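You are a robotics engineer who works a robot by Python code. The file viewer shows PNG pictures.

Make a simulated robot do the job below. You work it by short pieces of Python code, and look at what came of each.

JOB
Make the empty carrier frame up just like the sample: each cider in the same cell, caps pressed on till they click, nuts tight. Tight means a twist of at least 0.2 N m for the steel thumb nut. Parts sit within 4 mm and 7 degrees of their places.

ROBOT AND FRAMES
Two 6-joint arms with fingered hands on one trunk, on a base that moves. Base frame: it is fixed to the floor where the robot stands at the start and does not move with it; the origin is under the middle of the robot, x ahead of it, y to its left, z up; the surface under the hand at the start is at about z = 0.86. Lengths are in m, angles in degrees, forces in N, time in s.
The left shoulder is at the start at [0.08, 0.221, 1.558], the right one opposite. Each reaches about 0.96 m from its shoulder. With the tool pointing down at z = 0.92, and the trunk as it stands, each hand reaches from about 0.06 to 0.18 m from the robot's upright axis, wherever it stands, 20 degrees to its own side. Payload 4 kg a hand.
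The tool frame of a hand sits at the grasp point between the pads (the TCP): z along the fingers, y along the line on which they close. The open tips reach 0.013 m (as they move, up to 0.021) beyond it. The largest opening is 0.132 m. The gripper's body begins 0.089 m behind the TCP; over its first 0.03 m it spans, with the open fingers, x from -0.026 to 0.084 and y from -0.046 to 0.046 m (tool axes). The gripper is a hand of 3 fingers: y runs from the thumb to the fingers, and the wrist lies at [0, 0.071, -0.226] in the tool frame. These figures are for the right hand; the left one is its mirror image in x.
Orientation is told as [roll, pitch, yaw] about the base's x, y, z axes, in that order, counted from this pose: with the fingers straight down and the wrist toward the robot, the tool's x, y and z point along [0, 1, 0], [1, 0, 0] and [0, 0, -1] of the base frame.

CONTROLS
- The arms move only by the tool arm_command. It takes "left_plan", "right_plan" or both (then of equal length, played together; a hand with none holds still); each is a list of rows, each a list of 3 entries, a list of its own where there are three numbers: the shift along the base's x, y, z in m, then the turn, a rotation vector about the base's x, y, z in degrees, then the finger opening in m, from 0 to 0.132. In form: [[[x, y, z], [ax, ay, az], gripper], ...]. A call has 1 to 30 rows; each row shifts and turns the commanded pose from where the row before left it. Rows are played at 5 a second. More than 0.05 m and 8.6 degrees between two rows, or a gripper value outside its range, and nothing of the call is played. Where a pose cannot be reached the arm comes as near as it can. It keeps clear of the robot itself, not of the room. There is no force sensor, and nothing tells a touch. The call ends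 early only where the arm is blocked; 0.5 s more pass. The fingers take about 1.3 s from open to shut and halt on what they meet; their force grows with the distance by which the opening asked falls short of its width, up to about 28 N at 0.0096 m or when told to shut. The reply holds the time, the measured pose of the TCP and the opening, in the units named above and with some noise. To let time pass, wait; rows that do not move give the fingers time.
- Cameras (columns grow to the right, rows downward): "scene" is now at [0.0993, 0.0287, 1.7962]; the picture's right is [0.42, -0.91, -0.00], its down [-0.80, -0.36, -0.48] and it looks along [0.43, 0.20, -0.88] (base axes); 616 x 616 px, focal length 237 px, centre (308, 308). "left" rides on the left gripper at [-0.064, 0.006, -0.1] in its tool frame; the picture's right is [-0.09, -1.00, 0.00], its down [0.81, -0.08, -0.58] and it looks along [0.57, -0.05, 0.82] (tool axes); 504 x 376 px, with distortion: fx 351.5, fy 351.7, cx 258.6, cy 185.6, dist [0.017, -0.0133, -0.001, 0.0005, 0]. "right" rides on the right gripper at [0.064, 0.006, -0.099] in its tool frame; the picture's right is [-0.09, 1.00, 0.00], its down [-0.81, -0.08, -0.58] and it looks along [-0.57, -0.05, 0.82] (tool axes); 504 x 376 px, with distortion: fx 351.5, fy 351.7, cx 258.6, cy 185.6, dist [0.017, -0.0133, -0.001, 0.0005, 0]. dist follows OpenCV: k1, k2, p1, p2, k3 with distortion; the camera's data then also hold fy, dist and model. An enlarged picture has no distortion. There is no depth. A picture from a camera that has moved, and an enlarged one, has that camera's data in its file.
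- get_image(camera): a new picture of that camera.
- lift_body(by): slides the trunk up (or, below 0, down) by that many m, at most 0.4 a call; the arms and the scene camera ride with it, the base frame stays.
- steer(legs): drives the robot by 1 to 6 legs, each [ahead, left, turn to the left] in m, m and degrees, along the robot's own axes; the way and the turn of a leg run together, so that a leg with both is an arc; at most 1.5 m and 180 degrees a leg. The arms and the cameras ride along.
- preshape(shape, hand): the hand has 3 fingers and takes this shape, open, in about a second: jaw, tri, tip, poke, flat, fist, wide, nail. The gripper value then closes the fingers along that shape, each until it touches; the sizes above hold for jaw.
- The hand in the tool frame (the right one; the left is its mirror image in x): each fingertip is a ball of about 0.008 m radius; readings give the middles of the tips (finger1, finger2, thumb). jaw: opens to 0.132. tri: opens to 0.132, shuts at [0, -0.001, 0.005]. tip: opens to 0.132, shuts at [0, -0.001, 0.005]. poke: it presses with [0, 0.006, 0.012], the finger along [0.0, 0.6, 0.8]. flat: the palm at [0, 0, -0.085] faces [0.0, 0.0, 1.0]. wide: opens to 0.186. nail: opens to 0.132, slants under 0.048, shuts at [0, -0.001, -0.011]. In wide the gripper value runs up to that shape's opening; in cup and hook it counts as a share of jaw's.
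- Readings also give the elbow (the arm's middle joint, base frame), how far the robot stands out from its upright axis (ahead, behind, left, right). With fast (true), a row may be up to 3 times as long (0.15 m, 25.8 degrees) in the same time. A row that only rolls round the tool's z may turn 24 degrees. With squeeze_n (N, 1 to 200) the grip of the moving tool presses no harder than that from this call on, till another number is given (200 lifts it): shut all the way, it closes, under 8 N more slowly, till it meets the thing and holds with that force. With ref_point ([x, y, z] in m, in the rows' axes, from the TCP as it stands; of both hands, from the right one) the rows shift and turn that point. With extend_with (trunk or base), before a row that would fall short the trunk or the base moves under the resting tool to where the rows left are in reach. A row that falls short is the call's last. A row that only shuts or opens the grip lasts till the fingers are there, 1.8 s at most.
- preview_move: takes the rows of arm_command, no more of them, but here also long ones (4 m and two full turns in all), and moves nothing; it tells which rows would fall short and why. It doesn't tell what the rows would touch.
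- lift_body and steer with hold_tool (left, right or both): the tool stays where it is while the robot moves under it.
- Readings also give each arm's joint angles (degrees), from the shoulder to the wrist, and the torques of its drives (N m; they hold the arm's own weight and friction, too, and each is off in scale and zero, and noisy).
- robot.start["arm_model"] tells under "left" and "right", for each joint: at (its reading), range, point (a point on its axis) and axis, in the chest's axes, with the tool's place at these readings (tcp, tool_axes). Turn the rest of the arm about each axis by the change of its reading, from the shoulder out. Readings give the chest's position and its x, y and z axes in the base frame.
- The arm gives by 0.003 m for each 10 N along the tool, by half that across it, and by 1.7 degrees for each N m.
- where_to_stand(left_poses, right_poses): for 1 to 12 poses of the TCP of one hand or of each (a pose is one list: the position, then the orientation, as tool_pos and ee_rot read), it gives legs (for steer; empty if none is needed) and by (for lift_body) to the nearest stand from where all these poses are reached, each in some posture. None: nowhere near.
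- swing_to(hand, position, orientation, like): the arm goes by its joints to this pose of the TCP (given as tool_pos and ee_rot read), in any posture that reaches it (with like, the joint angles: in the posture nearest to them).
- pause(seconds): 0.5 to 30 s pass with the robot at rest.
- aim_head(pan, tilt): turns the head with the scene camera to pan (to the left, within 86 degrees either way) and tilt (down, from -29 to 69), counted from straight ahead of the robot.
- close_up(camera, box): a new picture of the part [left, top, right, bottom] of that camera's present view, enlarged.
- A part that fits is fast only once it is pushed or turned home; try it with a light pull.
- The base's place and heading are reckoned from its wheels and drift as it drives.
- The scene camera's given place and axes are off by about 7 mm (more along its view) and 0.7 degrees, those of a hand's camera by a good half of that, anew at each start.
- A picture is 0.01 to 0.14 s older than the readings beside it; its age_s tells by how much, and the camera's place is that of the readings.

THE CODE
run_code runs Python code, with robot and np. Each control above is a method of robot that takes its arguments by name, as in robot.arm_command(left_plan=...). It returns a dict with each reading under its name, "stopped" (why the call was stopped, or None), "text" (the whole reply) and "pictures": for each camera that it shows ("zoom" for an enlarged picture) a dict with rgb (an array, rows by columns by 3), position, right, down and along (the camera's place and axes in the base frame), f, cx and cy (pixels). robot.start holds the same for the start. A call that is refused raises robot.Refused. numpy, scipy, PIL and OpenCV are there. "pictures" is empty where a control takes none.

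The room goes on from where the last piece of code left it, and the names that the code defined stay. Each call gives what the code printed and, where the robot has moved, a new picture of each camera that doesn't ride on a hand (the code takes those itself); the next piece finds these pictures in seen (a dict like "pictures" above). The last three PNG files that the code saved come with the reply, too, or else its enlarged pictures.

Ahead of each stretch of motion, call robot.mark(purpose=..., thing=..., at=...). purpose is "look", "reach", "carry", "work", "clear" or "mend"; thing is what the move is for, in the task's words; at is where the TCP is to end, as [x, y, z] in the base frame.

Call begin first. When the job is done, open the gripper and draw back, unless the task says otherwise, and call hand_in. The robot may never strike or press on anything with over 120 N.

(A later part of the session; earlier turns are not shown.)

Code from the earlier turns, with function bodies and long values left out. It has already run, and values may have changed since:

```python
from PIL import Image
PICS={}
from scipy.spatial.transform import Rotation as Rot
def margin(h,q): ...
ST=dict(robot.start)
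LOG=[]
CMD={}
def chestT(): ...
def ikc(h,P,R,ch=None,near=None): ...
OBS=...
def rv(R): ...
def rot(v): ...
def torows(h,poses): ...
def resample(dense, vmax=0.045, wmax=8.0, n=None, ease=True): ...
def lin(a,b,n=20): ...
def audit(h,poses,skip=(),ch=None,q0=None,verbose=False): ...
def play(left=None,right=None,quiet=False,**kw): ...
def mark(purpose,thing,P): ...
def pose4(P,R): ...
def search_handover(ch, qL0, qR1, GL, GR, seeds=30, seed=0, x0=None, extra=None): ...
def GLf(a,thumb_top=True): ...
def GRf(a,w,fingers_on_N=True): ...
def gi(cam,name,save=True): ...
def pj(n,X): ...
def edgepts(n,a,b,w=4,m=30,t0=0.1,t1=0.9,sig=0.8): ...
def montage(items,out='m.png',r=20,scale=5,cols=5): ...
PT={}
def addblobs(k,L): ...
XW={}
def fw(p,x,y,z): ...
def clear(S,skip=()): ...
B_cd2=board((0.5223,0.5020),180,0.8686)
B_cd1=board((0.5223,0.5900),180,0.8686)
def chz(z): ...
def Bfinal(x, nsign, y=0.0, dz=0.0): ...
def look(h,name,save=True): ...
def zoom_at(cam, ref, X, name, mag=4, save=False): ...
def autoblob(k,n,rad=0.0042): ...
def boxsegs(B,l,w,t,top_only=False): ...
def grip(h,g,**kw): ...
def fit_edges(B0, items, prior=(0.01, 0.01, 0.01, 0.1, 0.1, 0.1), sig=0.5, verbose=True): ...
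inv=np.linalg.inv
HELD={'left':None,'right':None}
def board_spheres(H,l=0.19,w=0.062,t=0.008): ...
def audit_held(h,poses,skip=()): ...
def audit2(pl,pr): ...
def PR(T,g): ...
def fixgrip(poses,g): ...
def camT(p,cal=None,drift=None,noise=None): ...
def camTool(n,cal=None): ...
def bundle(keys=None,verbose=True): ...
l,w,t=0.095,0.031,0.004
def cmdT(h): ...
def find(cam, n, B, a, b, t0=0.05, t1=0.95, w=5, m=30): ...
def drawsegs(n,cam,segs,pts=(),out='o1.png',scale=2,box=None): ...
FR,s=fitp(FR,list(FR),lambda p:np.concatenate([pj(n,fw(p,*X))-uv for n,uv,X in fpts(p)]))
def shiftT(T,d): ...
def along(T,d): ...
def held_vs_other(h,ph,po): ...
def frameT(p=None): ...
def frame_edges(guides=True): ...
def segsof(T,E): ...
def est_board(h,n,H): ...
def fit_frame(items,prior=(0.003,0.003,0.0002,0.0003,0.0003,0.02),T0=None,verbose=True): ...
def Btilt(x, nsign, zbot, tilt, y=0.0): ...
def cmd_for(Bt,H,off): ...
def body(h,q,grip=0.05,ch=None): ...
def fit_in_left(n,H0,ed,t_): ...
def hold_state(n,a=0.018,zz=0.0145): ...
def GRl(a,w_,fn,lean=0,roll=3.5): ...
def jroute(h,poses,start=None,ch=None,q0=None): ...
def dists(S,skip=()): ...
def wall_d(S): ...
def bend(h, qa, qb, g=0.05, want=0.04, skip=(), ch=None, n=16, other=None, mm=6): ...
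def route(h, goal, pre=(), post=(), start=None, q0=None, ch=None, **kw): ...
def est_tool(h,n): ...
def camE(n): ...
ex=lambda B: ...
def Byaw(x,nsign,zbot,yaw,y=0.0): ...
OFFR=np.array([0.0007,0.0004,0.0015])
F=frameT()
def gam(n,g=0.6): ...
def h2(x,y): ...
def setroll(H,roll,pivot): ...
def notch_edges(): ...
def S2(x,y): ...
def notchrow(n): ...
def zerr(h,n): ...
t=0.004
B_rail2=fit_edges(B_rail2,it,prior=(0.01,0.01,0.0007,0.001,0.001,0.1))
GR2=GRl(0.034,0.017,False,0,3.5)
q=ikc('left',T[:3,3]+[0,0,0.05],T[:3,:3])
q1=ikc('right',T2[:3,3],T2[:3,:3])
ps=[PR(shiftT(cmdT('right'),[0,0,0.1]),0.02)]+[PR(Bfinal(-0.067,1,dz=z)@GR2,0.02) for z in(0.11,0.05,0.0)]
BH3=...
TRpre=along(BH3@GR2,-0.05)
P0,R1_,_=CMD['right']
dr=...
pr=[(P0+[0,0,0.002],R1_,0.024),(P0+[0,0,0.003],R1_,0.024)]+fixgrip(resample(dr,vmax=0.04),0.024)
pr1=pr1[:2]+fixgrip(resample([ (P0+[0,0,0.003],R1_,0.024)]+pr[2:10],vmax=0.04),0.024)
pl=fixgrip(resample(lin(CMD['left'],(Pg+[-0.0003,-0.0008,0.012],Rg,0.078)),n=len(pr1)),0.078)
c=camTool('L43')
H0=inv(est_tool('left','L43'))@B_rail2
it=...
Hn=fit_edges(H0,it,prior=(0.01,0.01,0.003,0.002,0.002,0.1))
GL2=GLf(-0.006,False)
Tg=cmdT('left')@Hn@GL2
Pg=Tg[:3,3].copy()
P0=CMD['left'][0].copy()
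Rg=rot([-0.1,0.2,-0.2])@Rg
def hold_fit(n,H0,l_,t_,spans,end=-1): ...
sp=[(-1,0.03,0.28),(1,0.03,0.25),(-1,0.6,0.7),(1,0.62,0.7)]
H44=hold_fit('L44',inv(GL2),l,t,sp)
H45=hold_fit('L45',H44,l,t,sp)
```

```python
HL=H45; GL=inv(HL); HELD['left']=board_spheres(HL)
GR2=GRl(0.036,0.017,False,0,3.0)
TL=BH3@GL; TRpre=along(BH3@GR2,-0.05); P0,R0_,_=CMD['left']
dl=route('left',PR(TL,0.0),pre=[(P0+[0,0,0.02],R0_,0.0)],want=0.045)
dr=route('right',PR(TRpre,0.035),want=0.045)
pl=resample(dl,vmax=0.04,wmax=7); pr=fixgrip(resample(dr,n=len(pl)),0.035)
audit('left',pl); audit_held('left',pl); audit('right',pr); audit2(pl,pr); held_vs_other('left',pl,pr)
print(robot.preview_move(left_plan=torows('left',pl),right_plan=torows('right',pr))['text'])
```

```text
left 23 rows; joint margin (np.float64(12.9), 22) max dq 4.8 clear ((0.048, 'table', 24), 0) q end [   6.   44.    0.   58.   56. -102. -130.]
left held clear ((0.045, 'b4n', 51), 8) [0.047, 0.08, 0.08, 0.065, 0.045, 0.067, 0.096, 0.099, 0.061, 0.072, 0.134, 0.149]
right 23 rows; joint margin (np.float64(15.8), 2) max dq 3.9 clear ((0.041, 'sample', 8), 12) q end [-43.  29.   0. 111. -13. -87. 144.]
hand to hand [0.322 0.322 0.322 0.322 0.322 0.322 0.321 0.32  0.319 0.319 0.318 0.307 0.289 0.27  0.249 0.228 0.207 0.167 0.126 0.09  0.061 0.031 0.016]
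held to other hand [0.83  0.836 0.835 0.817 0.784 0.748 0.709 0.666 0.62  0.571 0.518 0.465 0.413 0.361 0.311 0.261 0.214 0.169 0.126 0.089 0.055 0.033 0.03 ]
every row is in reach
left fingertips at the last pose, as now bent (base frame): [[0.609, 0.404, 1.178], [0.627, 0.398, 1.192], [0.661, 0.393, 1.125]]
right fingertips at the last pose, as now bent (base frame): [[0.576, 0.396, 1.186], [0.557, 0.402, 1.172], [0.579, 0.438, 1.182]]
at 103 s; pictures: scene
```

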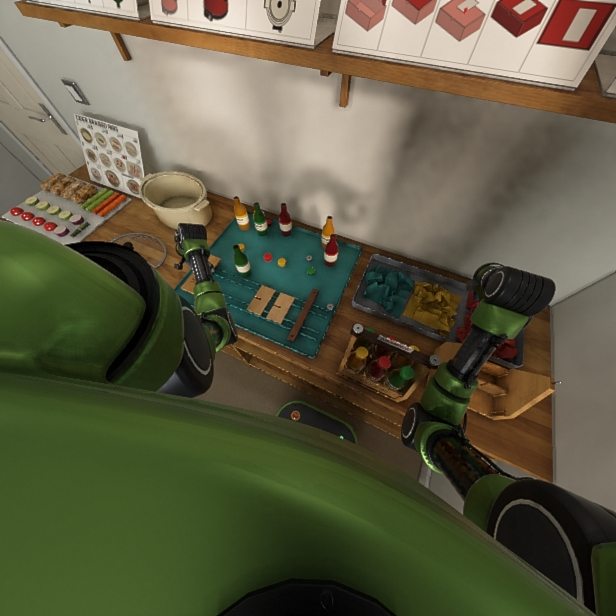

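```python
pr=fixgrip(resample(dr,n=len(pl)+2),0.035); audit2(pl[-5:],pr[-7:])
mark('carry','front side rail',TL[:3,3])
r=play(left=pl,right=pr); look('left','L46',False); look('right','R46',False)
gi('scene','S46',False); zoom_at('scene','S46',BH3[:3,3],'S46z',mag=6)
B=est_tool('left','L46')@HL; HRp=inv(est_tool('right','R46'))@B; print(HRp)
drawsegs('R46',camTool('R46'),boxsegs(HRp,0.19,0.062,0.008),out='o1.png',scale=2); drawsegs('S46z',camT('S46z'),boxsegs(B,0.19,0.062,0.008),out='o2.png',scale=1.2);
```

```text
hand to hand [0.14  0.099 0.067 0.045 0.037 0.024 0.016]
left P [0.7078 0.2675 1.1554] rpy [ 82.7 -54.1 157.5] err mm [-0.   2.5  1.6] rot [0.1 0.1 0.1] grip 0.0569 q [6.1, 42.6, 0.0, 60.8, 56.3, -103.3, -128.4] tq [0.19, 16.61, -0.4, 6.53, 1.04, -0.06, 0.26]
right P [0.6413 0.2996 1.1856] rpy [  35.3    2.1 -119.2] err mm [0.3 3.7 2. ] rot [0.1 0.1 0.1] grip 0.034 q [-43.9, 28.8, 0.0, 111.3, -13.3, -88.1, 144.3] tq [-3.42, 11.25, -0.29, 6.58, -0.74, 0.79, -0.31]
L46 tcp [0.7072 0.2669 1.1562] err mm [-0.7  2.   2.4] rot [0.18 0.15 0.06]
R46 tcp [0.6417 0.299  1.1846] err mm [0.7 3.2 1. ] rot [0.09 0.17 0.05]
[[-1.     -0.0001  0.0007  0.0364]
 [-0.0007  0.053  -0.9986  0.0009]
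 [ 0.0001 -0.9986 -0.053   0.0663]
 [ 0.      0.      0.      1.    ]]
at 109 s; pictures: scene, o1.png, o2.png
```

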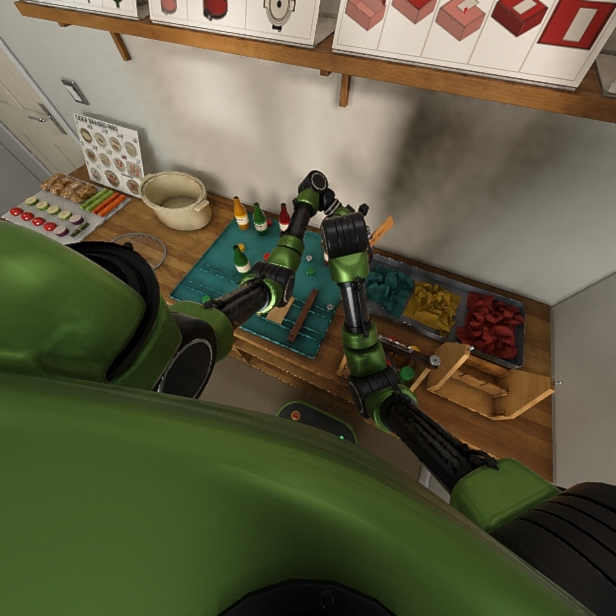

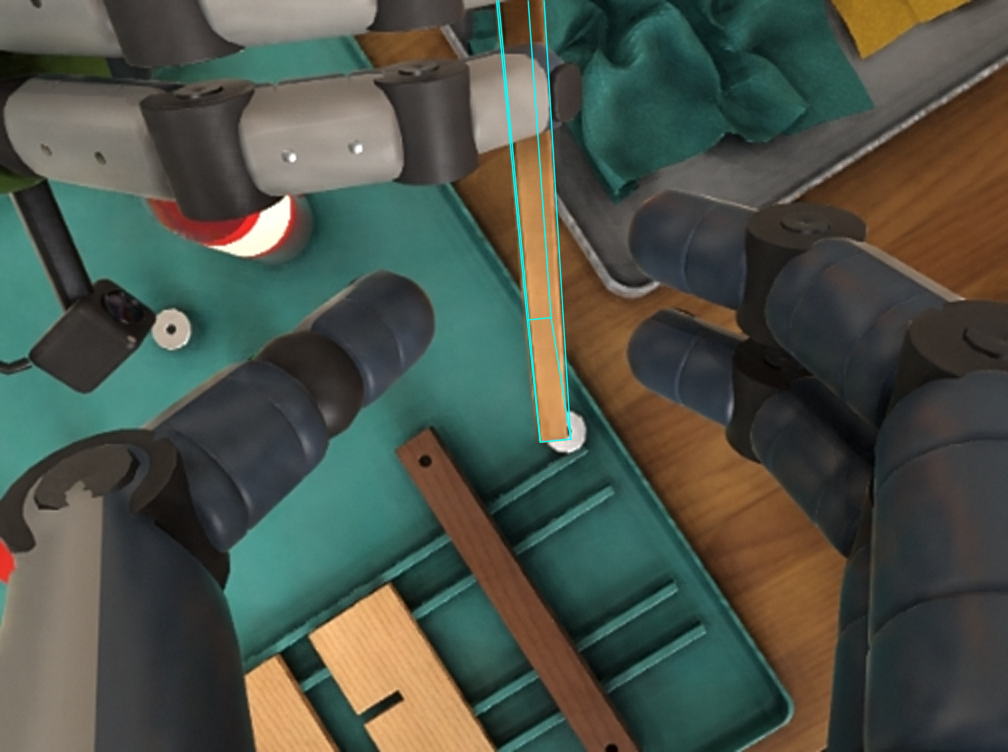

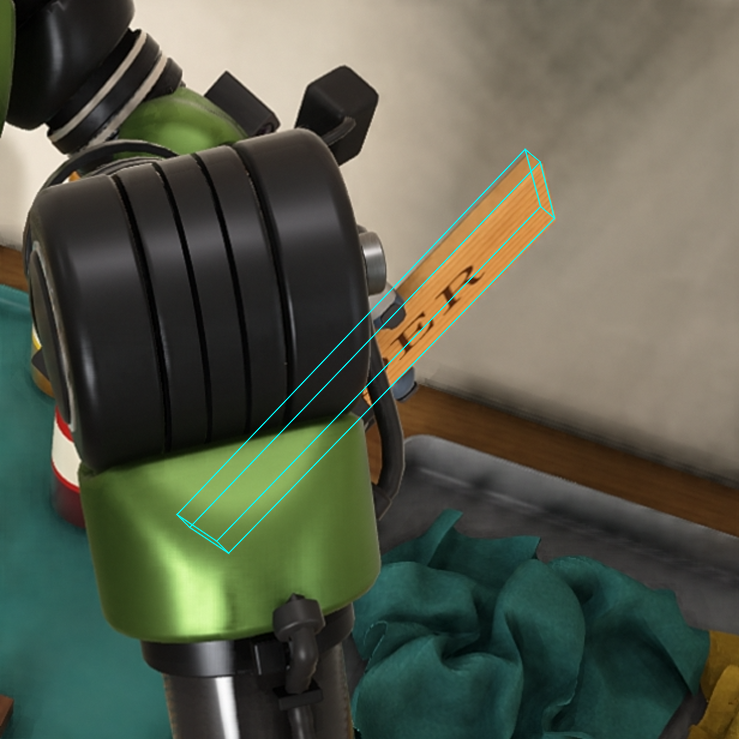

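```python
zoom_at('scene','S46',fw(FR,0.0,-0.015,0.11),'S46f',mag=4.2,save=True)
new=[]
for k in('nut1','nut2','hfar','hnear'):
    zoom_at('right','R46',XW[k],'R46'+k,mag=4)
    try: new.append(autoblob(k,'R46'+k))
    except Exception as e: print(k,e)
for k in('nut1','nut2','hfar','hnear'):
    zoom_at('scene','S46',XW[k],'S46'+k,mag=12)
montage(new+[('S46'+k,*pj('S46'+k,XW[k])) for k in('nut1','nut2','hfar','hnear')],r=20,scale=3,cols=8)
tgt=cmdT('right')@HRp@GR2
pr=fixgrip(resample(lin(CMD['right'],PR(tgt,0.03)),vmax=0.02),0.03); audit2([tuple(CMD['left'])],pr)
mark('reach','front side rail',tgt[:3,3])
r=play(right=pr); look('right','R47',False)
drawsegs('R47',camTool('R47'),boxsegs(inv(GR2),0.19,0.062,0.008),out='o1.png',scale=2);
```

```text
hand to hand [0.014 0.012 0.01  0.01 ]
right P [0.6685 0.2841 1.1432] rpy [  35.4    2.1 -119.1] err mm [ 2.3  2.6 -0.5] rot [0.  0.1 0.2] grip 0.0312 q [-40.5, 25.7, 0.0, 107.7, -10.8, -81.0, 143.4] tq [-2.6, 10.87, -0.32, 7.86, -0.6, 0.76, -0.24]
R47 tcp [0.6667 0.2853 1.1436] err mm [ 0.6  3.7 -0.1] rot [0.1  0.17 0.11]
at 110 s; pictures: scene, S46f.png, m.png, o1.png
```

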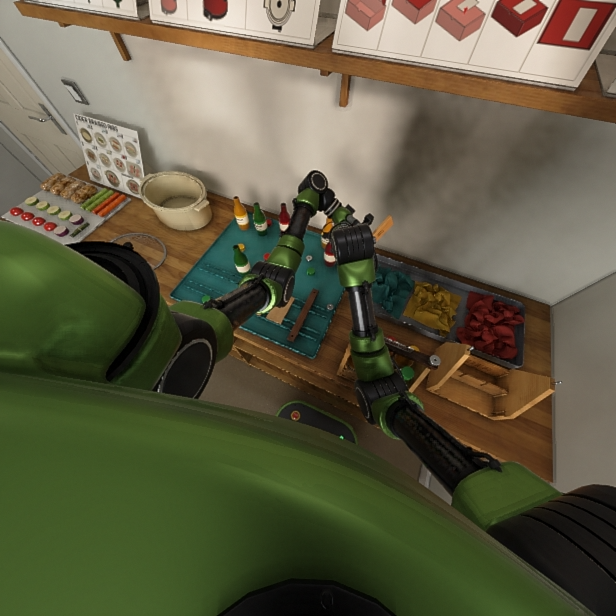

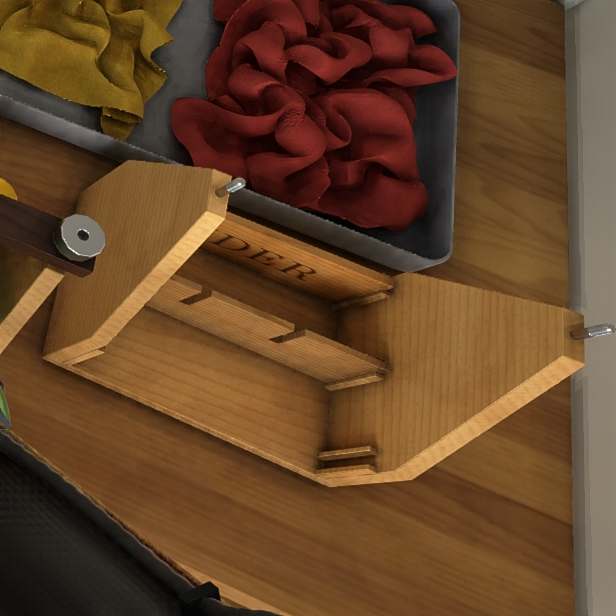

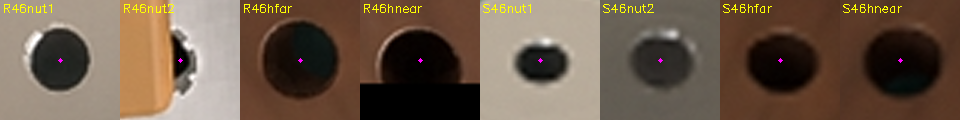

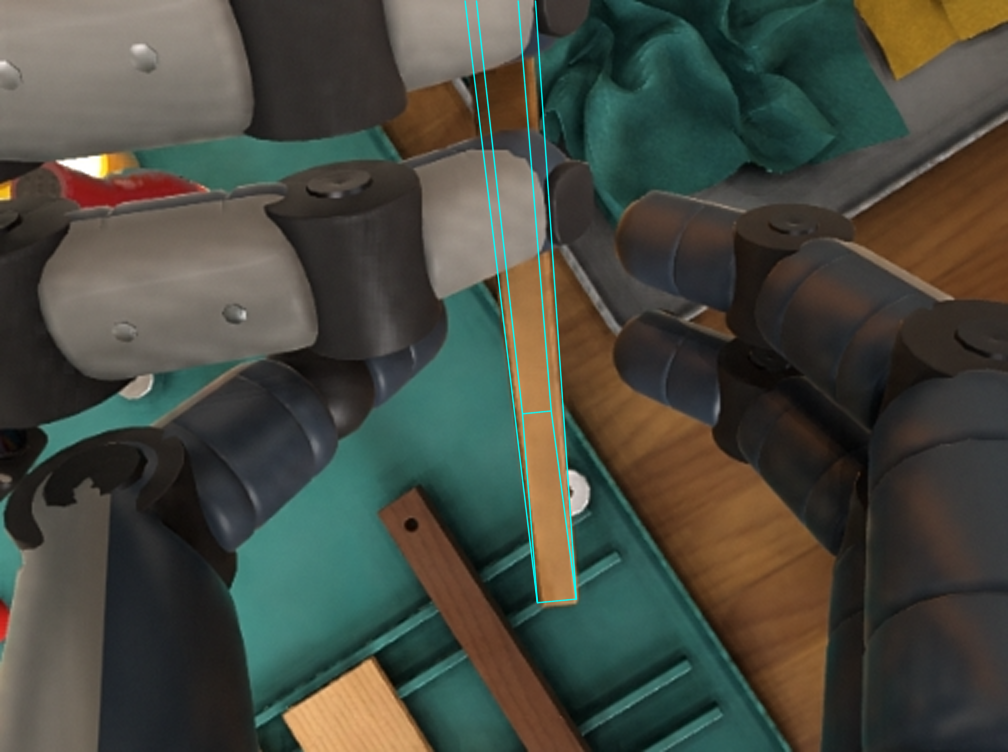

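```python
grip('right',0.0,squeeze_n=200)
mark('clear','front side rail',CMD['left'][0])
grip('left',0.074); HELD['left']=None
look('right','R48',False); look('left','L48',False); gi('scene','S48',False); zoom_at('scene','S48',(B@[-0.06,0,0,1])[:3],'S48z',mag=10)
PT['nut2']=[o for o in PT['nut2'] if o[0]!='R46nut2']; PT['hnear']=[o for o in PT['hnear'] if o[0]!='R46hnear']
for k in('nut1','nut2','hfar','hnear'): autoblob(k,'S46'+k)
addblobs('nut2',[('R21',231,343,3.5)]); addblobs('hnear',[('R35',312,101,4)]); addblobs('nut1',[('L22',188,257,7),('L27',185,338,7),('L21',290,140,5),('L16',282,88,4)])
addblobs('snR',[('S46f',83,235,10)])
bundle(verbose=False)
B=est_tool('right','R48')@inv(GR2)
drawsegs('L48',camE('L48'),boxsegs(B,0.19,0.062,0.008,True),out='o1.png',scale=1.5); drawsegs('S48z',camT('S48z'),boxsegs(B,0.19,0.062,0.008),out='o2.png',scale=1.3)
drawsegs('S46f',camT('S46f'),segsof(F,frame_edges())+boxsegs(Bfinal(0,1),0.19,0.062,0.006),out='o3.png',scale=2,box=(20,140,616,510));
```

```text
clock 112.6 grip 0.0064 [[0.0126, 0.0086, 0.0044], [-0.0113, 0.0103, 0.0055], [0.0004, -0.0087, 0.0028]]
clock 113.8 grip 0.0733 [[-0.0121, 0.0449, 0.0052], [0.0117, 0.0452, 0.005], [0.0006, -0.0463, 0.0032]]
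R48 tcp [0.667  0.2848 1.1431] err mm [ 0.8  3.2 -0.6] rot [-0.02  0.06  0.16]
L48 tcp [0.7073 0.2673 1.1561] err mm [-0.5  2.4  2.3] rot [0.18 0.16 0.08]
chi2 71.0 tips 16.5
scene [  0.6   2.3 -14.6] [-0.05  0.01  0.33] sd [1.4 1.6 1.7] [0.1  0.08 0.08]
left [ 4.6  4.3 -2.6] [-0.24  0.33 -0.32] sd [0.4 0.4 0.7] [0.1  0.09 0.08]
right [-0.6  3.2 -3.4] [-0.38 -0.27 -0.32] sd [0.3 0.5 0.8] [0.08 0.07 0.08]
drift {1: array([0., 0., 0.]), 0: array([-0.0001, -0.0016, -0.    ])}
at 114 s; pictures: scene, o1.png, o2.png, o3.png
```

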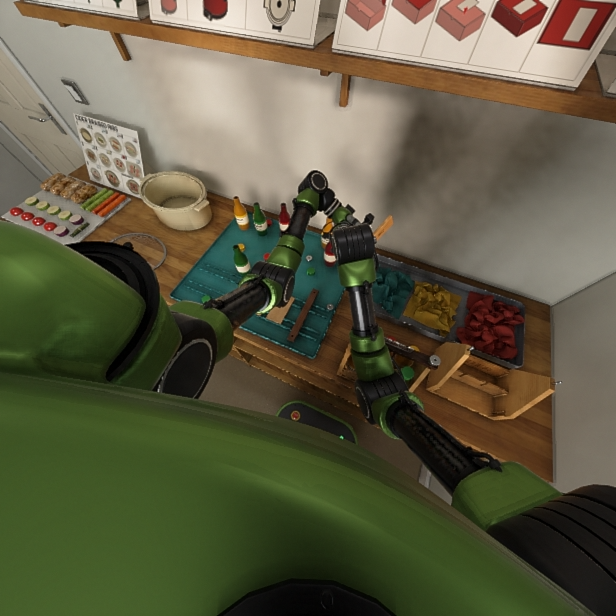

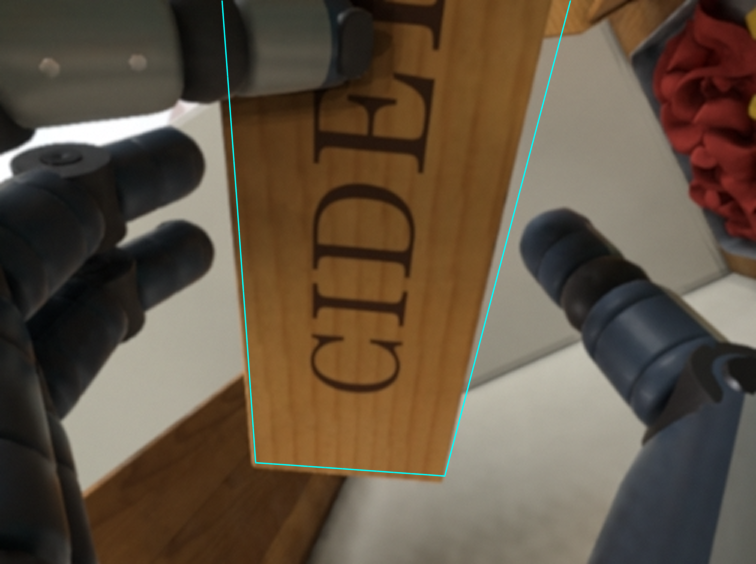

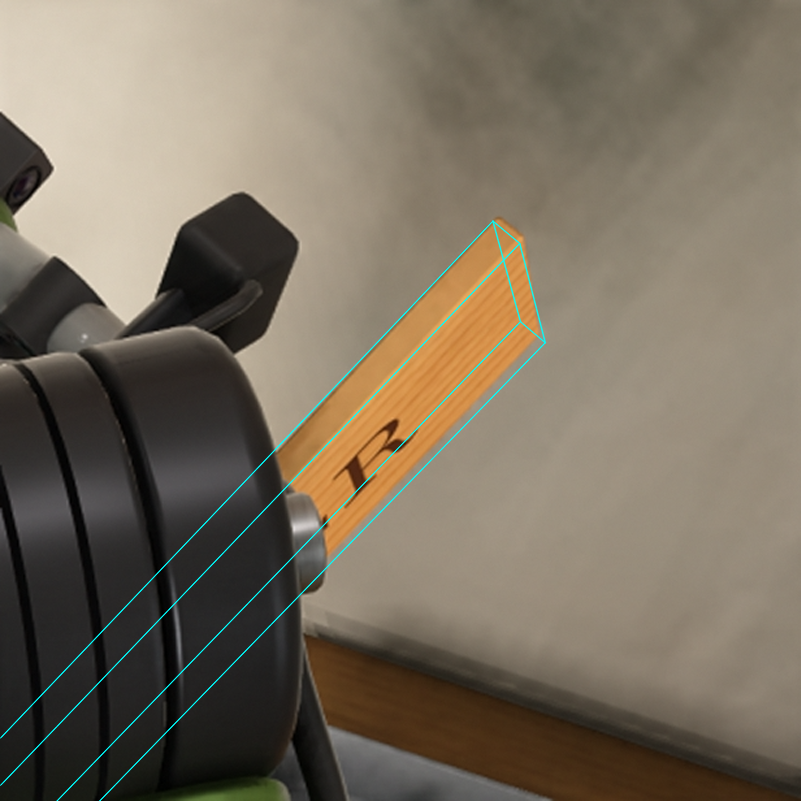

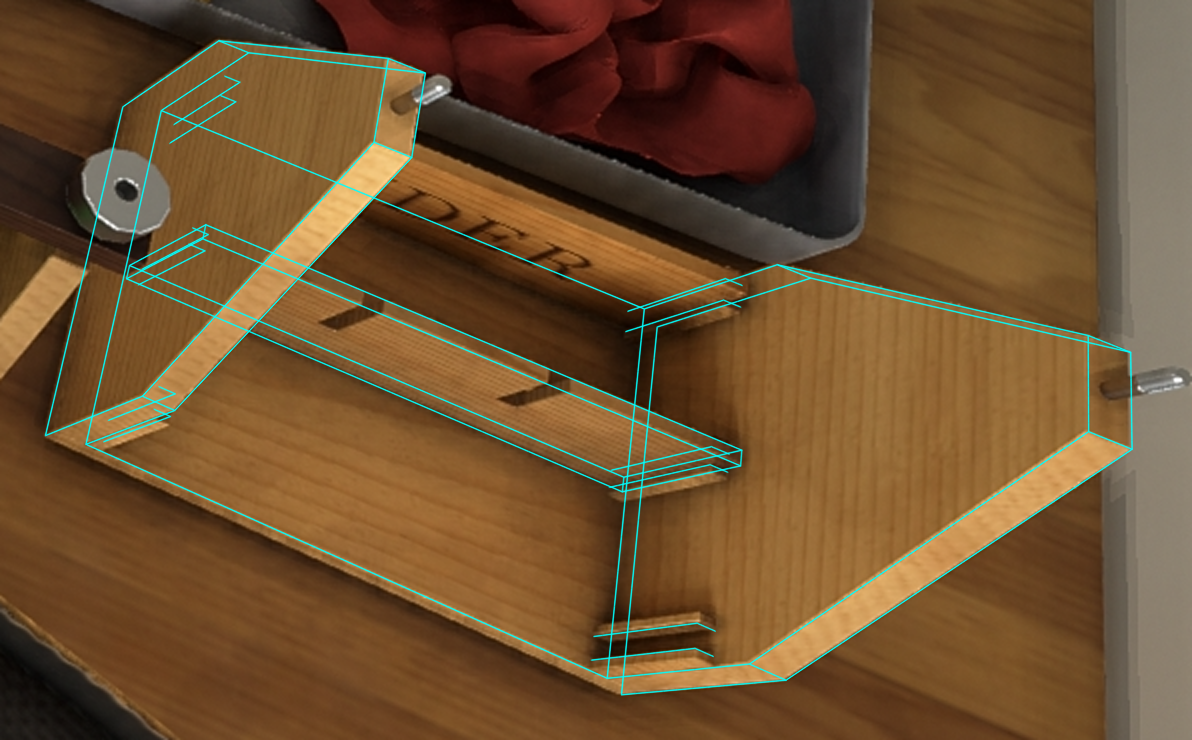

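```python
cL,cR,cS=camE('L48'),camE('R48'),camT('S48z')
it=[find(cL,'L48',B,(-l,-w,t),(l,-w,t),0.03,0.3,6),find(cL,'L48',B,(-l,w,t),(l,w,t),0.03,0.35,8),find(cL,'L48',B,(-l,w,t),(l,w,t),0.4,0.6,8),find(cL,'L48',B,(-l,-w,t),(l,-w,t),0.4,0.68,14),find(cL,'L48',B,(-l,-w,t),(-l,w,t),0.1,0.9,6),
 (cS,(-l,w,t),(l,w,t),edgepts('S48z',(383,167),(215,345),3)),(cS,(-l,-w,-t),(l,-w,-t),edgepts('S48z',(415,256),(255,419),3)),(cS,(l,-w,-t),(l,w,-t),edgepts('S48z',(403,184),(415,255),3,m=12)),
 find(cR,'R48',B,(-l,w,t),(l,w,t),0.75,0.98,4),find(cR,'R48',B,(-l,w,-t),(l,w,-t),0.75,0.98,4),find(cR,'R48',B,(l,w,t),(l,w,-t),0.2,0.8,5,m=8)]
Bf=fit_edges(B,it,prior=(0.003,0.003,0.003,0.05,0.02,0.03)); HR=inv(est_tool('right','R48'))@Bf; print(HR, rv(HR[:3,:3]@GRf(0,0,False)[:3,:3]))
HELD['right']=board_spheres(HR)
drawsegs('S48z',cS,boxsegs(Bf,0.19,0.062,0.008),out='o2.png',scale=2,box=(190,140,450,440))
# cross divider postures in the frame
def Bcd(y,zbot,xdir=1,x=0.0):
    # board x along xdir*frame x, top edge up
    Rf=frameT()[:3,:3]; X=Rf@np.array([xdir,0,0.]); W=np.array([0,0,1.]); return pose4(fw(FR,x,y,zbot+0.031),np.c_[X,W,np.cross(X,W)])
OBS['railF']=([0.449,-0.283,0.86],[0.461,-0.09,0.936])
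for z in(1.44,1.52):
  CH=chz(z)
  for y in(0.033,-0.033):
    for xdir,a,lean in((-1,0.03,0),(-1,0.03,15),(-1,0.03,25),(1,-0.03,-15),(1,0.03,15),(1,0.03,0)):
        o=[]
        for zb in(0.010,0.08):
            T=Bcd(y,zb,xdir)@GRl(a,0.017,False,lean,4.5); q=ikc('right',T[:3,3],T[:3,:3],CH); o.append((np.round(q).astype(int).tolist(),round(float(margin('right',q))),clear(body('right',q,0.006,CH),('ldiv','railF','railB','table'))))
        print(z,y,xdir,a,lean,o)
```

```text
shift mm [-5.1  2.1  0. ] turn [-2.96 -0.15 -0.06] sd [0.4 0.1 0.1] [0.12 0.05 0.12] res px [1.86, 0.96, 0.29, 2.13, 1.72, 0.93, 0.51, 553.2, 0.27, 0.28, 6.42]
[[-1.     -0.001   0.0025  0.0411]
 [-0.0026  0.1039 -0.9946 -0.0005]
 [ 0.0008 -0.9946 -0.1039  0.0149]
 [ 0.      0.      0.      1.    ]] [5.9632 0.0518 0.1466]
1.44 0.033 -1 0.03 0 [([28, 2, 0, 108, 38, -122, 81], -7, (0.006, 'frame', 35)), ([28, 6, 0, 116, 44, -131, 90], -16, (0.006, 'frame', 35))]
1.44 0.033 -1 0.03 15 [([33, -6, 0, 116, 41, -112, 69], 3, (0.006, 'frame', 35)), ([33, -2, 0, 124, 45, -121, 79], -6, (0.008, 'frame', 35))]
1.44 0.033 -1 0.03 25 [([36, -11, 0, 119, 45, -105, 60], 10, (0.005, 'frame', 35)), ([36, -8, 0, 128, 48, -114, 70], 1, (0.011, 'frame', 32))]
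1.44 0.033 1 -0.03 -15 [([15, -12, 0, 122, -31, -87, -103], 25, (0.016, 'frame', 33)), ([15, -8, 0, 130, -31, -97, -110], 17, (0.016, 'frame', 34))]
1.44 0.033 1 0.03 15 [([10, 14, 0, 91, -40, -109, -116], 6, (-0.021, 'frame', 15)), ([10, 17, 0, 100, -43, -118, -124], -3, (0.011, 'sampleH', 12))]
1.44 0.033 1 0.03 0 [([11, 6, 0, 104, -36, -101, -109], 14, (-0.008, 'frame', 16)), ([11, 9, 0, 112, -38, -110, -116], 5, (0.016, 'frame', 33))]
1.44 -0.033 -1 0.03 0 [([36, 7, 0, 102, 36, -126, 73], -11, (-0.0, 'frame', 18)), ([36, 11, 0, 110, 42, -134, 82], -19, (0.017, 'frame', 33))]
1.44 -0.033 -1 0.03 15 [([41, 0, 0, 110, 41, -117, 62], -2, (0.017, 'frame', 33)), ([41, 3, 0, 118, 46, -126, 72], -11, (0.017, 'frame', 33))]
1.44 -0.033 -1 0.03 25 [([45, -5, 0, 112, 45, -112, 54], 3, (0.017, 'frame', 33)), ([45, -2, 0, 121, 50, -120, 64], -5, (0.019, 'frame', 30))]
1.44 -0.033 1 -0.03 -15 [([27, -9, 0, 119, -26, -81, -113], 28, (0.007, 'frame', 35)), ([27, -5, 0, 127, -26, -93, -118], 20, (0.008, 'frame', 35))]
1.44 -0.033 1 0.03 15 [([18, 17, 0, 88, -40, -104, -121], 11, (0.003, 'frame', 14)), ([18, 19, 0, 97, -42, -112, -129], 3, (0.009, 'frame', 35))]
1.44 -0.033 1 0.03 0 [([20, 8, 0, 101, -34, -95, -116], 20, (0.006, 'frame', 35)), ([20, 12, 0, 109, -35, -105, -122], 10, (0.006, 'frame', 35))]
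1.52 0.033 -1 0.03 0 [([28, 1, 0, 97, 34, -111, 72], 4, (0.005, 'frame', 35)), ([28, 2, 0, 107, 37, -120, 80], -5, (0.006, 'frame', 35))]
1.52 0.033 -1 0.03 15 [([33, -7, 0, 104, 39, -102, 60], 13, (0.005, 'frame', 35)), ([33, -6, 0, 114, 41, -111, 68], 4, (0.008, 'frame', 35))]
1.52 0.033 -1 0.03 25 [([36, -12, 0, 106, 43, -96, 51], 19, (0.005, 'frame', 35)), ([36, -12, 0, 117, 44, -104, 59], 11, (0.01, 'frame', 32))]
1.52 0.033 1 -0.03 -15 [([15, -14, 0, 109, -32, -75, -96], 38, (0.016, 'frame', 33)), ([15, -13, 0, 120, -31, -85, -102], 27, (0.016, 'frame', 34))]
1.52 0.033 1 0.03 15 [([10, 14, 0, 79, -38, -99, -107], 16, (-0.001, 'frame', 15)), ([10, 14, 0, 90, -40, -108, -115], 7, (0.016, 'frame', 33))]
1.52 0.033 1 0.03 0 [([11, 4, 0, 92, -35, -90, -101], 25, (-0.0, 'frame', 18)), ([11, 6, 0, 103, -36, -99, -108], 16, (0.016, 'frame', 33))]
1.52 -0.033 -1 0.03 0 [([36, 6, 0, 91, 32, -115, 64], 0, (-0.0, 'frame', 18)), ([36, 7, 0, 101, 36, -124, 72], -9, (0.017, 'frame', 33))]
1.52 -0.033 -1 0.03 15 [([41, -2, 0, 98, 38, -107, 53], 8, (0.017, 'frame', 33)), ([41, -1, 0, 108, 41, -116, 61], -1, (0.017, 'frame', 33))]
1.52 -0.033 -1 0.03 25 [([45, -6, 0, 100, 42, -102, 44], 13, (0.017, 'frame', 33)), ([45, -5, 0, 111, 45, -110, 53], 5, (0.019, 'frame', 30))]
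1.52 -0.033 1 -0.03 -15 [([26, -10, 0, 106, -28, -69, -106], 41, (0.007, 'frame', 35)), ([27, -9, 0, 117, -26, -80, -112], 30, (0.009, 'frame', 35))]
1.52 -0.033 1 0.03 15 [([17, 16, 0, 76, -38, -94, -113], 21, (0.007, 'frame', 35)), ([18, 16, 0, 87, -39, -103, -120], 12, (0.009, 'frame', 35))]
1.52 -0.033 1 0.03 0 [([20, 7, 0, 89, -34, -84, -108], 31, (0.007, 'frame', 35)), ([20, 8, 0, 100, -34, -94, -115], 21, (0.006, 'frame', 35))]
at 114 s; pictures: o2.png
```

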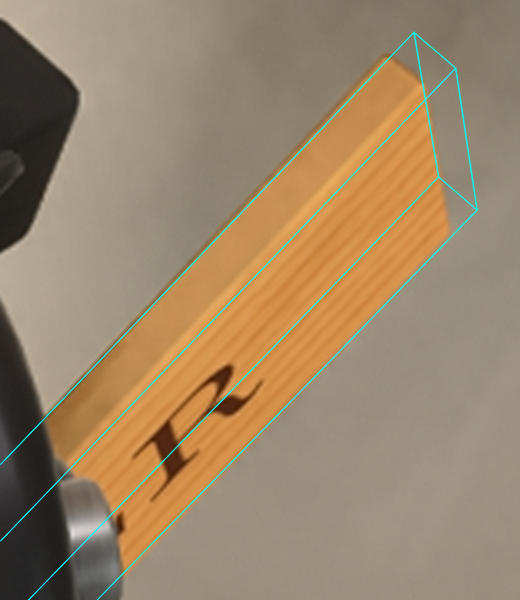

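```python
import inspect
for k in ('it','items','its','GR2','HR','cS','cR','cL','B'):
    if k in globals():
        v=globals()[k]
        if isinstance(v,list): print(k,[(x[1],x[2],len(x[3]), x[0].get('cam')) for x in v])
        elif isinstance(v,np.ndarray): print(k,np.round(v,4))
        else: print(k,type(v))
Image.fromarray(PICS['R48']['rgb']).save('a1.png'); Image.fromarray(PICS['S48z']['rgb']).save('a2.png'); Image.fromarray(PICS['L48']['rgb']).save('a3.png')
print(CMD)
```

```text
it [(array([-0.095, -0.031,  0.004]), array([ 0.095, -0.031,  0.004]), 30, 'left'), (array([-0.095,  0.031,  0.004]), array([0.095, 0.031, 0.004]), 30, 'left'), (array([-0.095,  0.031,  0.004]), array([0.095, 0.031, 0.004]), 30, 'left'), (array([-0.095, -0.031,  0.004]), array([ 0.095, -0.031,  0.004]), 30, 'left'), (array([-0.095, -0.031,  0.004]), array([-0.095,  0.031,  0.004]), 30, 'left'), ((-0.095, 0.031, 0.004), (0.095, 0.031, 0.004), 30, 'scene'), ((-0.095, -0.031, -0.004), (0.095, -0.031, -0.004), 30, 'scene'), ((0.095, -0.031, -0.004), (0.095, 0.031, -0.004), 12, 'scene'), (array([-0.095,  0.031,  0.004]), array([0.095, 0.031, 0.004]), 30, 'right'), (array([-0.095,  0.031, -0.004]), array([ 0.095,  0.031, -0.004]), 30, 'right'), (array([0.095, 0.031, 0.004]), array([ 0.095,  0.031, -0.004]), 8, 'right')]
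GR2 [[-1.      0.      0.      0.036 ]
 [ 0.      0.0523 -0.9986  0.017 ]
 [ 0.     -0.9986 -0.0523  0.0003]
 [ 0.      0.      0.      1.    ]]
HR [[-1.     -0.001   0.0025  0.0411]
 [-0.0026  0.1039 -0.9946 -0.0005]
 [ 0.0008 -0.9946 -0.1039  0.0149]
 [ 0.      0.      0.      1.    ]]
cS <class 'dict'>
cR <class 'dict'>
cL <class 'dict'>
B [[-0.7007 -0.5452  0.4602  0.7014]
 [ 0.417   0.2105  0.8842  0.2655]
 [-0.579   0.8114  0.0799  1.1501]
 [ 0.      0.      0.      1.    ]]
{'left': [array([0.7078, 0.2649, 1.1538]), array([[ 0.6921, -0.5426, -0.4759],
       [-0.425 ,  0.2265, -0.8764],
       [ 0.5834,  0.8088, -0.0738]]), 0.074], 'right': [array([0.6661, 0.2816, 1.1437]), array([[ 0.6996, -0.4895,  0.5205],
       [-0.4177, -0.8712, -0.2578],
       [ 0.5797, -0.0371, -0.814 ]]), 0.0]}
at 114 s; pictures: a1.png, a2.png, a3.png
```

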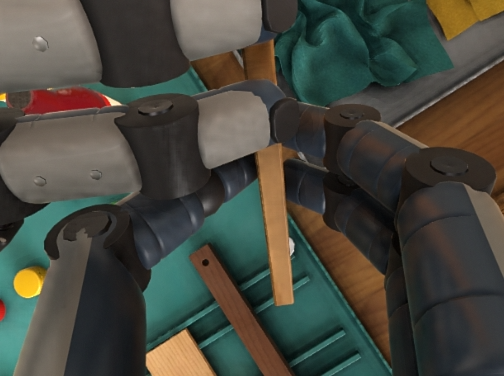

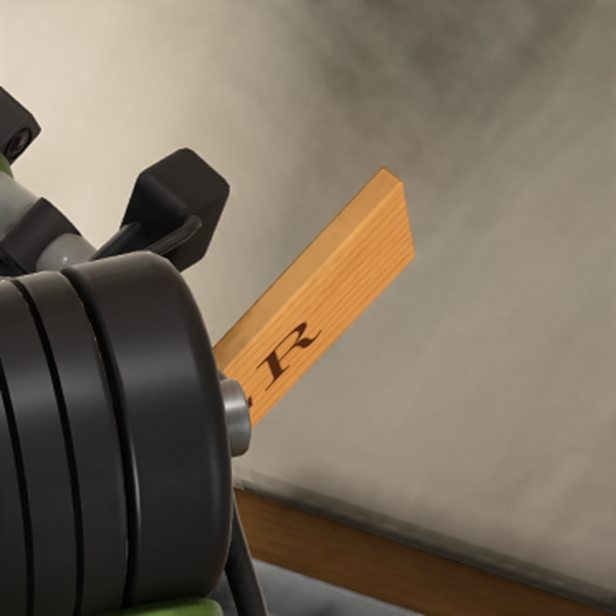

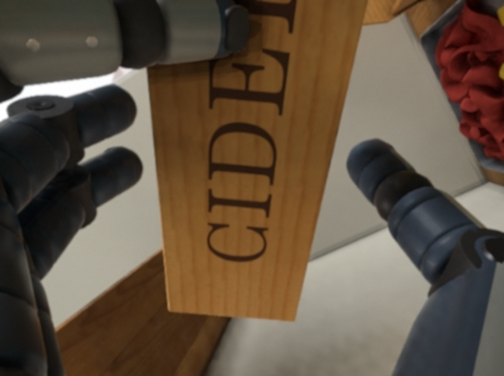

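```python
it[7]=(it[7][0],(-l,-w,-t),(-l,w,-t),it[7][3])
B=est_tool('right','R48')@inv(GR2)
B=fit_edges(B,it,prior=(0.01,0.01,0.01,0.1,0.1,0.1))
HR=inv(est_tool('right','R48'))@B
print(np.round(HR,4), 'roll',rv(HR[:3,:3]@GRf(0,0,False)[:3,:3]))
HELD['right']=board_spheres(HR)
drawsegs('R48',cR,boxsegs(B,2*l,2*w,2*t),out='o1.png'); drawsegs('S48z',cS,boxsegs(B,2*l,2*w,2*t),out='o2.png',scale=1); drawsegs('L48',cL,boxsegs(B,2*l,2*w,2*t),out='o3.png')
print(len(LOG)); print(ST['text'])
```

```text
shift mm [-0.9  2.   0.1] turn [-2.33  0.3   0.58] sd [0.2 0.1 0. ] [0.12 0.05 0.08] res px [0.23, 0.75, 0.26, 1.87, 1.57, 1.24, 0.37, 1.19, 0.09, 0.52, 0.75]
[[-0.9999  0.0102 -0.005   0.0369]
 [ 0.0059  0.0929 -0.9957 -0.0007]
 [-0.0097 -0.9956 -0.093   0.015 ]
 [ 0.      0.      0.      1.    ]] roll [ 5.3343 -0.5687 -0.3106]
60
clock: 113.8
left_tool_pos: [0.6403, 0.4036, 1.1554]
left_ee_rot: [82.8, -54.3, 169.1]
left_grip_width: 0.0733
left_shape: jaw
left_fingertips: [[-0.0121, 0.0449, 0.0052], [0.0117, 0.0452, 0.005], [0.0006, -0.0463, 0.0032]]
left_joint angles: [6.1, 42.6, 0.0, 60.8, 56.3, -103.3, -128.4]
left_joint torques: [0.34, 17.12, 0.09, 6.84, 0.98, -0.05, 0.18]
left_elbow: [0.3358, 0.5235, 1.1885]
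right_tool_pos: [0.5972, 0.4111, 1.1431]
right_ee_rot: [35.4, 2.2, -107.8]
right_grip_width: 0.0063
right_shape: jaw
right_fingertips: [[0.0126, 0.0086, 0.0044], [-0.0113, 0.0103, 0.0055], [0.0004, -0.0087, 0.0028]]
right_joint angles: [-40.4, 25.7, 0.0, 107.8, -10.7, -81.1, 143.3]
right_joint torques: [-2.95, 11.27, -0.14, 7.73, -0.74, 0.78, -0.28]
right_elbow: [0.2764, 0.1589, 1.1179]
left joints allow a turn about the tool's z of: [50.0, -20.0]
trunk travel left (down, up): [-0.693, 0.147]
robot x, y, heading: [0.0334, 0.2038, 11.5]
stands out: [0.748, 0.29, 0.345, 0.32]
chest position: [0.0366, 0.2078, 1.4391]
chest axes: [[0.9804, 0.1971, -0.0032], [-0.1971, 0.9804, -0.001], [0.0029, 0.0016, 1.0]]
head pan, tilt: [24.5, 61.2]
at 114 s; pictures: o1.png, o2.png, o3.png
```

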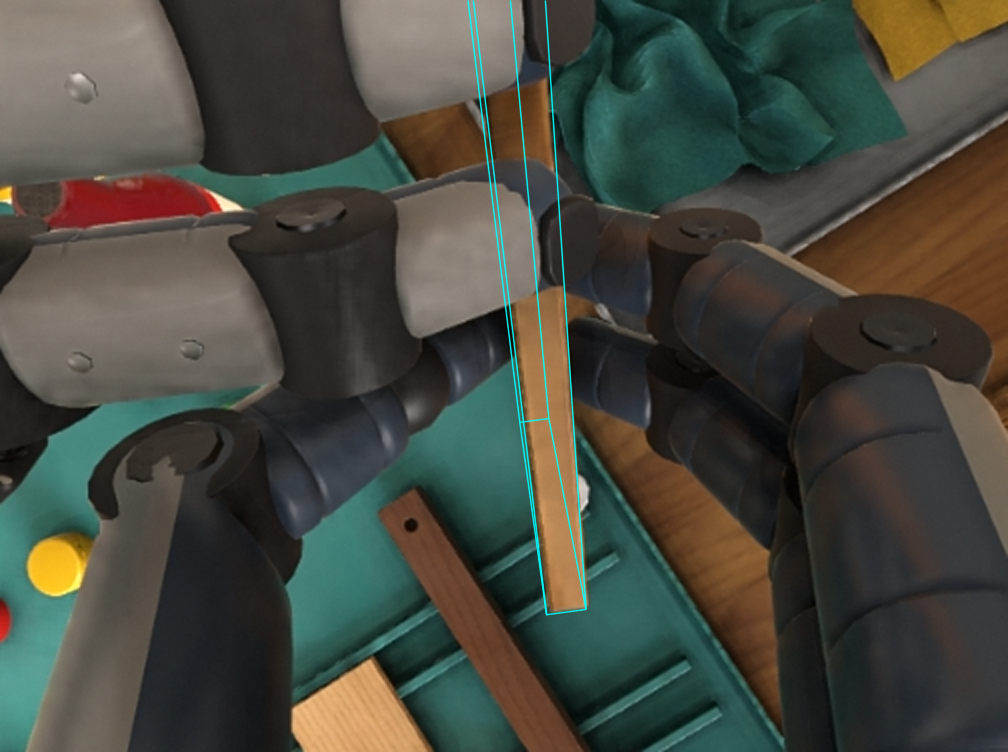

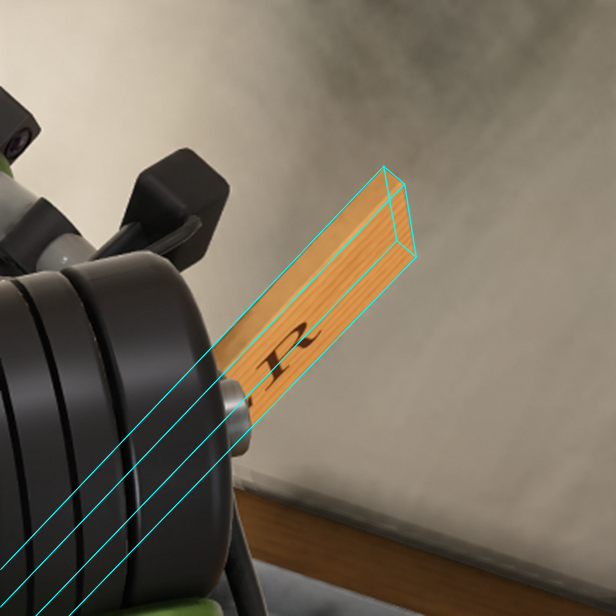

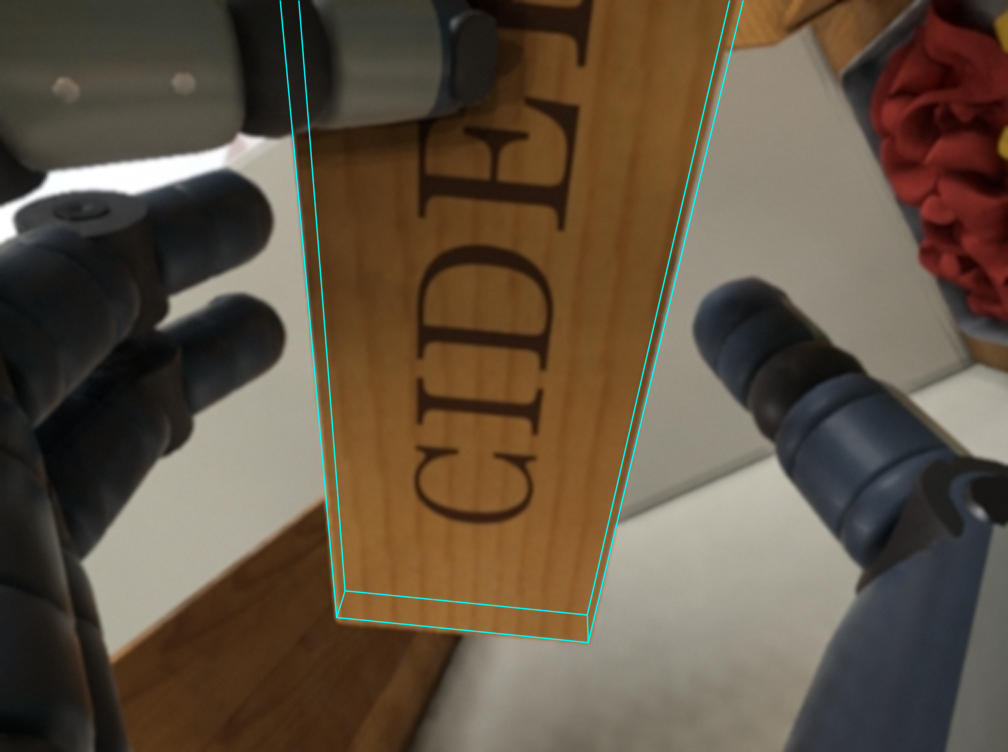

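```python
import linecache
ks=[k for k in linecache.cache if not k.startswith('/')]
print(len(ks), ks[-5:])
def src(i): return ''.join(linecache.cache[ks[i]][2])
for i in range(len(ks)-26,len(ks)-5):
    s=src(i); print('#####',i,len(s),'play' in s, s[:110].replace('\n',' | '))
```

```text
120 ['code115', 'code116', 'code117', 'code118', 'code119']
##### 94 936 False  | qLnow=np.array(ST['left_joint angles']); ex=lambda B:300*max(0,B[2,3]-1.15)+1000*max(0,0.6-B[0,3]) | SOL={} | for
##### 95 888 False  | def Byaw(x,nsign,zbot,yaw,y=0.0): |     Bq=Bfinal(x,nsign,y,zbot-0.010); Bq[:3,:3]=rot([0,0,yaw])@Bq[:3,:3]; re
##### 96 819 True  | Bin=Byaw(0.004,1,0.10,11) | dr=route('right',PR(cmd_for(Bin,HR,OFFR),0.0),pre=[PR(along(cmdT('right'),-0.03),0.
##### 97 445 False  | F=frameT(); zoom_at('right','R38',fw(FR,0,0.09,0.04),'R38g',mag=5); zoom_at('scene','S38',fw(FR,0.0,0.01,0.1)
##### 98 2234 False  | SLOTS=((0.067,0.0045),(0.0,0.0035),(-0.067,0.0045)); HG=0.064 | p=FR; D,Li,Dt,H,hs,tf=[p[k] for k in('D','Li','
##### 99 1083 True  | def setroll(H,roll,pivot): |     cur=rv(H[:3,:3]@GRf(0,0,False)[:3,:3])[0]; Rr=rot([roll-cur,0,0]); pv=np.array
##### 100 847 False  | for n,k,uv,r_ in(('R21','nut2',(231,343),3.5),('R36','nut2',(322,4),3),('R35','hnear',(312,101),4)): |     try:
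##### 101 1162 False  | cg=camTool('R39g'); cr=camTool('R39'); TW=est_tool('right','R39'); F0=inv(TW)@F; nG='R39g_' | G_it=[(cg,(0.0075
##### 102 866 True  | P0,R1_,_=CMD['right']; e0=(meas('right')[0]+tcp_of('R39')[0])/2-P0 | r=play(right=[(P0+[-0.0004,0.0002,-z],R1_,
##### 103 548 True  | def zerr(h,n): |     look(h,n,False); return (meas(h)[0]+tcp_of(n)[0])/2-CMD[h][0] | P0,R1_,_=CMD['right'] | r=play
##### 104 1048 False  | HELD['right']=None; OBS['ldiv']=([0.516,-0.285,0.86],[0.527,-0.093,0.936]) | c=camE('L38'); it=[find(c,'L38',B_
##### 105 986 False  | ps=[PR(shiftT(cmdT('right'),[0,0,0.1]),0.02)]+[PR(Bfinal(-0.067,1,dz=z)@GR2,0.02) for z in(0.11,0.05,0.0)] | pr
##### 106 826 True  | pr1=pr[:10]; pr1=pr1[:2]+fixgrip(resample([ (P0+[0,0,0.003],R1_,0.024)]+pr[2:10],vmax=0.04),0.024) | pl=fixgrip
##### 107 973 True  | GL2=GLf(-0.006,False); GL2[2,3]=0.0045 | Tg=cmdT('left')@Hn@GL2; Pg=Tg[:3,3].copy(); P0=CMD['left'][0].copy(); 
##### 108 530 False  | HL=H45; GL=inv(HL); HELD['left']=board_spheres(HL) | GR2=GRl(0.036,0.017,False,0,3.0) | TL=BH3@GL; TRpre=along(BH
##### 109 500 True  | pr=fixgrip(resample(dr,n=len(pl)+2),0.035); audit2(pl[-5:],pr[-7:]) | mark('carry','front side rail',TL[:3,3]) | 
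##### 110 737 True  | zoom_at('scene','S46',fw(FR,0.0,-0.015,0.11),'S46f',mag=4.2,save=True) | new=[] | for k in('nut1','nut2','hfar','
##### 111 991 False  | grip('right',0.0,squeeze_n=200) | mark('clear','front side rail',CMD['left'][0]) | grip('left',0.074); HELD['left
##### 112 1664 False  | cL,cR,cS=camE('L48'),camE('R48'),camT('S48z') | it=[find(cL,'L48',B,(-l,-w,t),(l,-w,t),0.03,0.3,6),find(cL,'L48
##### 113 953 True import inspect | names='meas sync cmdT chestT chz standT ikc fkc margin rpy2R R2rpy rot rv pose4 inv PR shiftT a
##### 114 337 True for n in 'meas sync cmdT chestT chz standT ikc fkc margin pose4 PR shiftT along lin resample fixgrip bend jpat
at 114 s; pictures: none, as the robot has not moved
```

```python
print(B_cd2, B_cd1)
B_cd2[2,3]=0.8755; B_cd1[2,3]=0.8755
railF=OBS.pop('railF')
HR=setroll(HR,5.0,(HR@[0,w,0,1])[:3])
Bpre=Byaw(-0.068,1,0.165,12); Bin=Byaw(-0.067,1,0.088,11)
dr=route('right',PR(cmd_for(Bin,HR,OFFR),0.0),pre=[PR(along(cmdT('right'),-0.03),0.0)],post=[PR(cmd_for(Bpre,HR,OFFR),0.0)],want=0.035)
GLc=GLf(0.010,False)
Tl=shiftT(B_cd2@GLc,[0,0,0.10])
dl=route('left',PR(Tl,0.078),pre=[PR(along(cmdT('left'),-0.05),0.074)],want=0.05)
pr=resample(dr,vmax=0.03,wmax=6); pl=fixgrip(resample(dl),0.078)
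audit('left',pl); audit('right',pr); audit_held('right',pr); audit2(pl[:8],pr[:8]); held_vs_other('right',pr[:8],pl[:8]); print(np.round([p[0] for p in pr[::2]],3).tolist()); print(np.round([p[0] for p in pl[::3]],3).tolist())
```

```text
[[-1.     -0.      0.      0.5223]
 [ 0.     -1.      0.      0.502 ]
 [ 0.      0.      1.      0.8686]
 [ 0.      0.      0.      1.    ]] [[-1.     -0.      0.      0.5223]
 [ 0.     -1.      0.      0.59  ]
 [ 0.      0.      1.      0.8686]
 [ 0.      0.      0.      1.    ]]
left 17 rows; joint margin (np.float64(4.3), 16) max dq 7.5 clear ((0.05, 'b6n', 35), 4) q end [   2.    1.    0.  119.  -44. -111. -112.]
right 27 rows; joint margin (np.float64(-1.8), 19) max dq 5.9 clear ((0.034, 'sampleH', 12), 10) q end [ 28.  -9.   0. 134.  20. -95. 150.]
right held clear ((0.002, 'frame', 2), 26) [0.149, 0.117, 0.088, 0.092, 0.114, 0.133, 0.138, 0.105, 0.058, 0.034, 0.036, 0.018, 0.003, 0.002]
hand to hand [0.011 0.024 0.045 0.071 0.102 0.135 0.17  0.207]
held to other hand [0.011 0.05  0.072 0.093 0.111 0.13  0.158 0.194]
[[0.659, 0.285, 1.156], [0.636, 0.249, 1.162], [0.621, 0.193, 1.154], [0.63, 0.138, 1.142], [0.654, 0.084, 1.134], [0.669, 0.028, 1.136], [0.661, -0.027, 1.15], [0.623, -0.067, 1.17], [0.571, -0.089, 1.182], [0.515, -0.105, 1.179], [0.47, -0.123, 1.148], [0.452, -0.143, 1.096], [0.448, -0.151, 1.04], [0.449, -0.15, 0.996]]
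[[0.718, 0.284, 1.155], [0.712, 0.32, 1.093], [0.678, 0.354, 1.019], [0.681, 0.423, 1.024], [0.652, 0.489, 1.034], [0.533, 0.501, 0.982]]
at 114 s; pictures: none, as the robot has not moved
```

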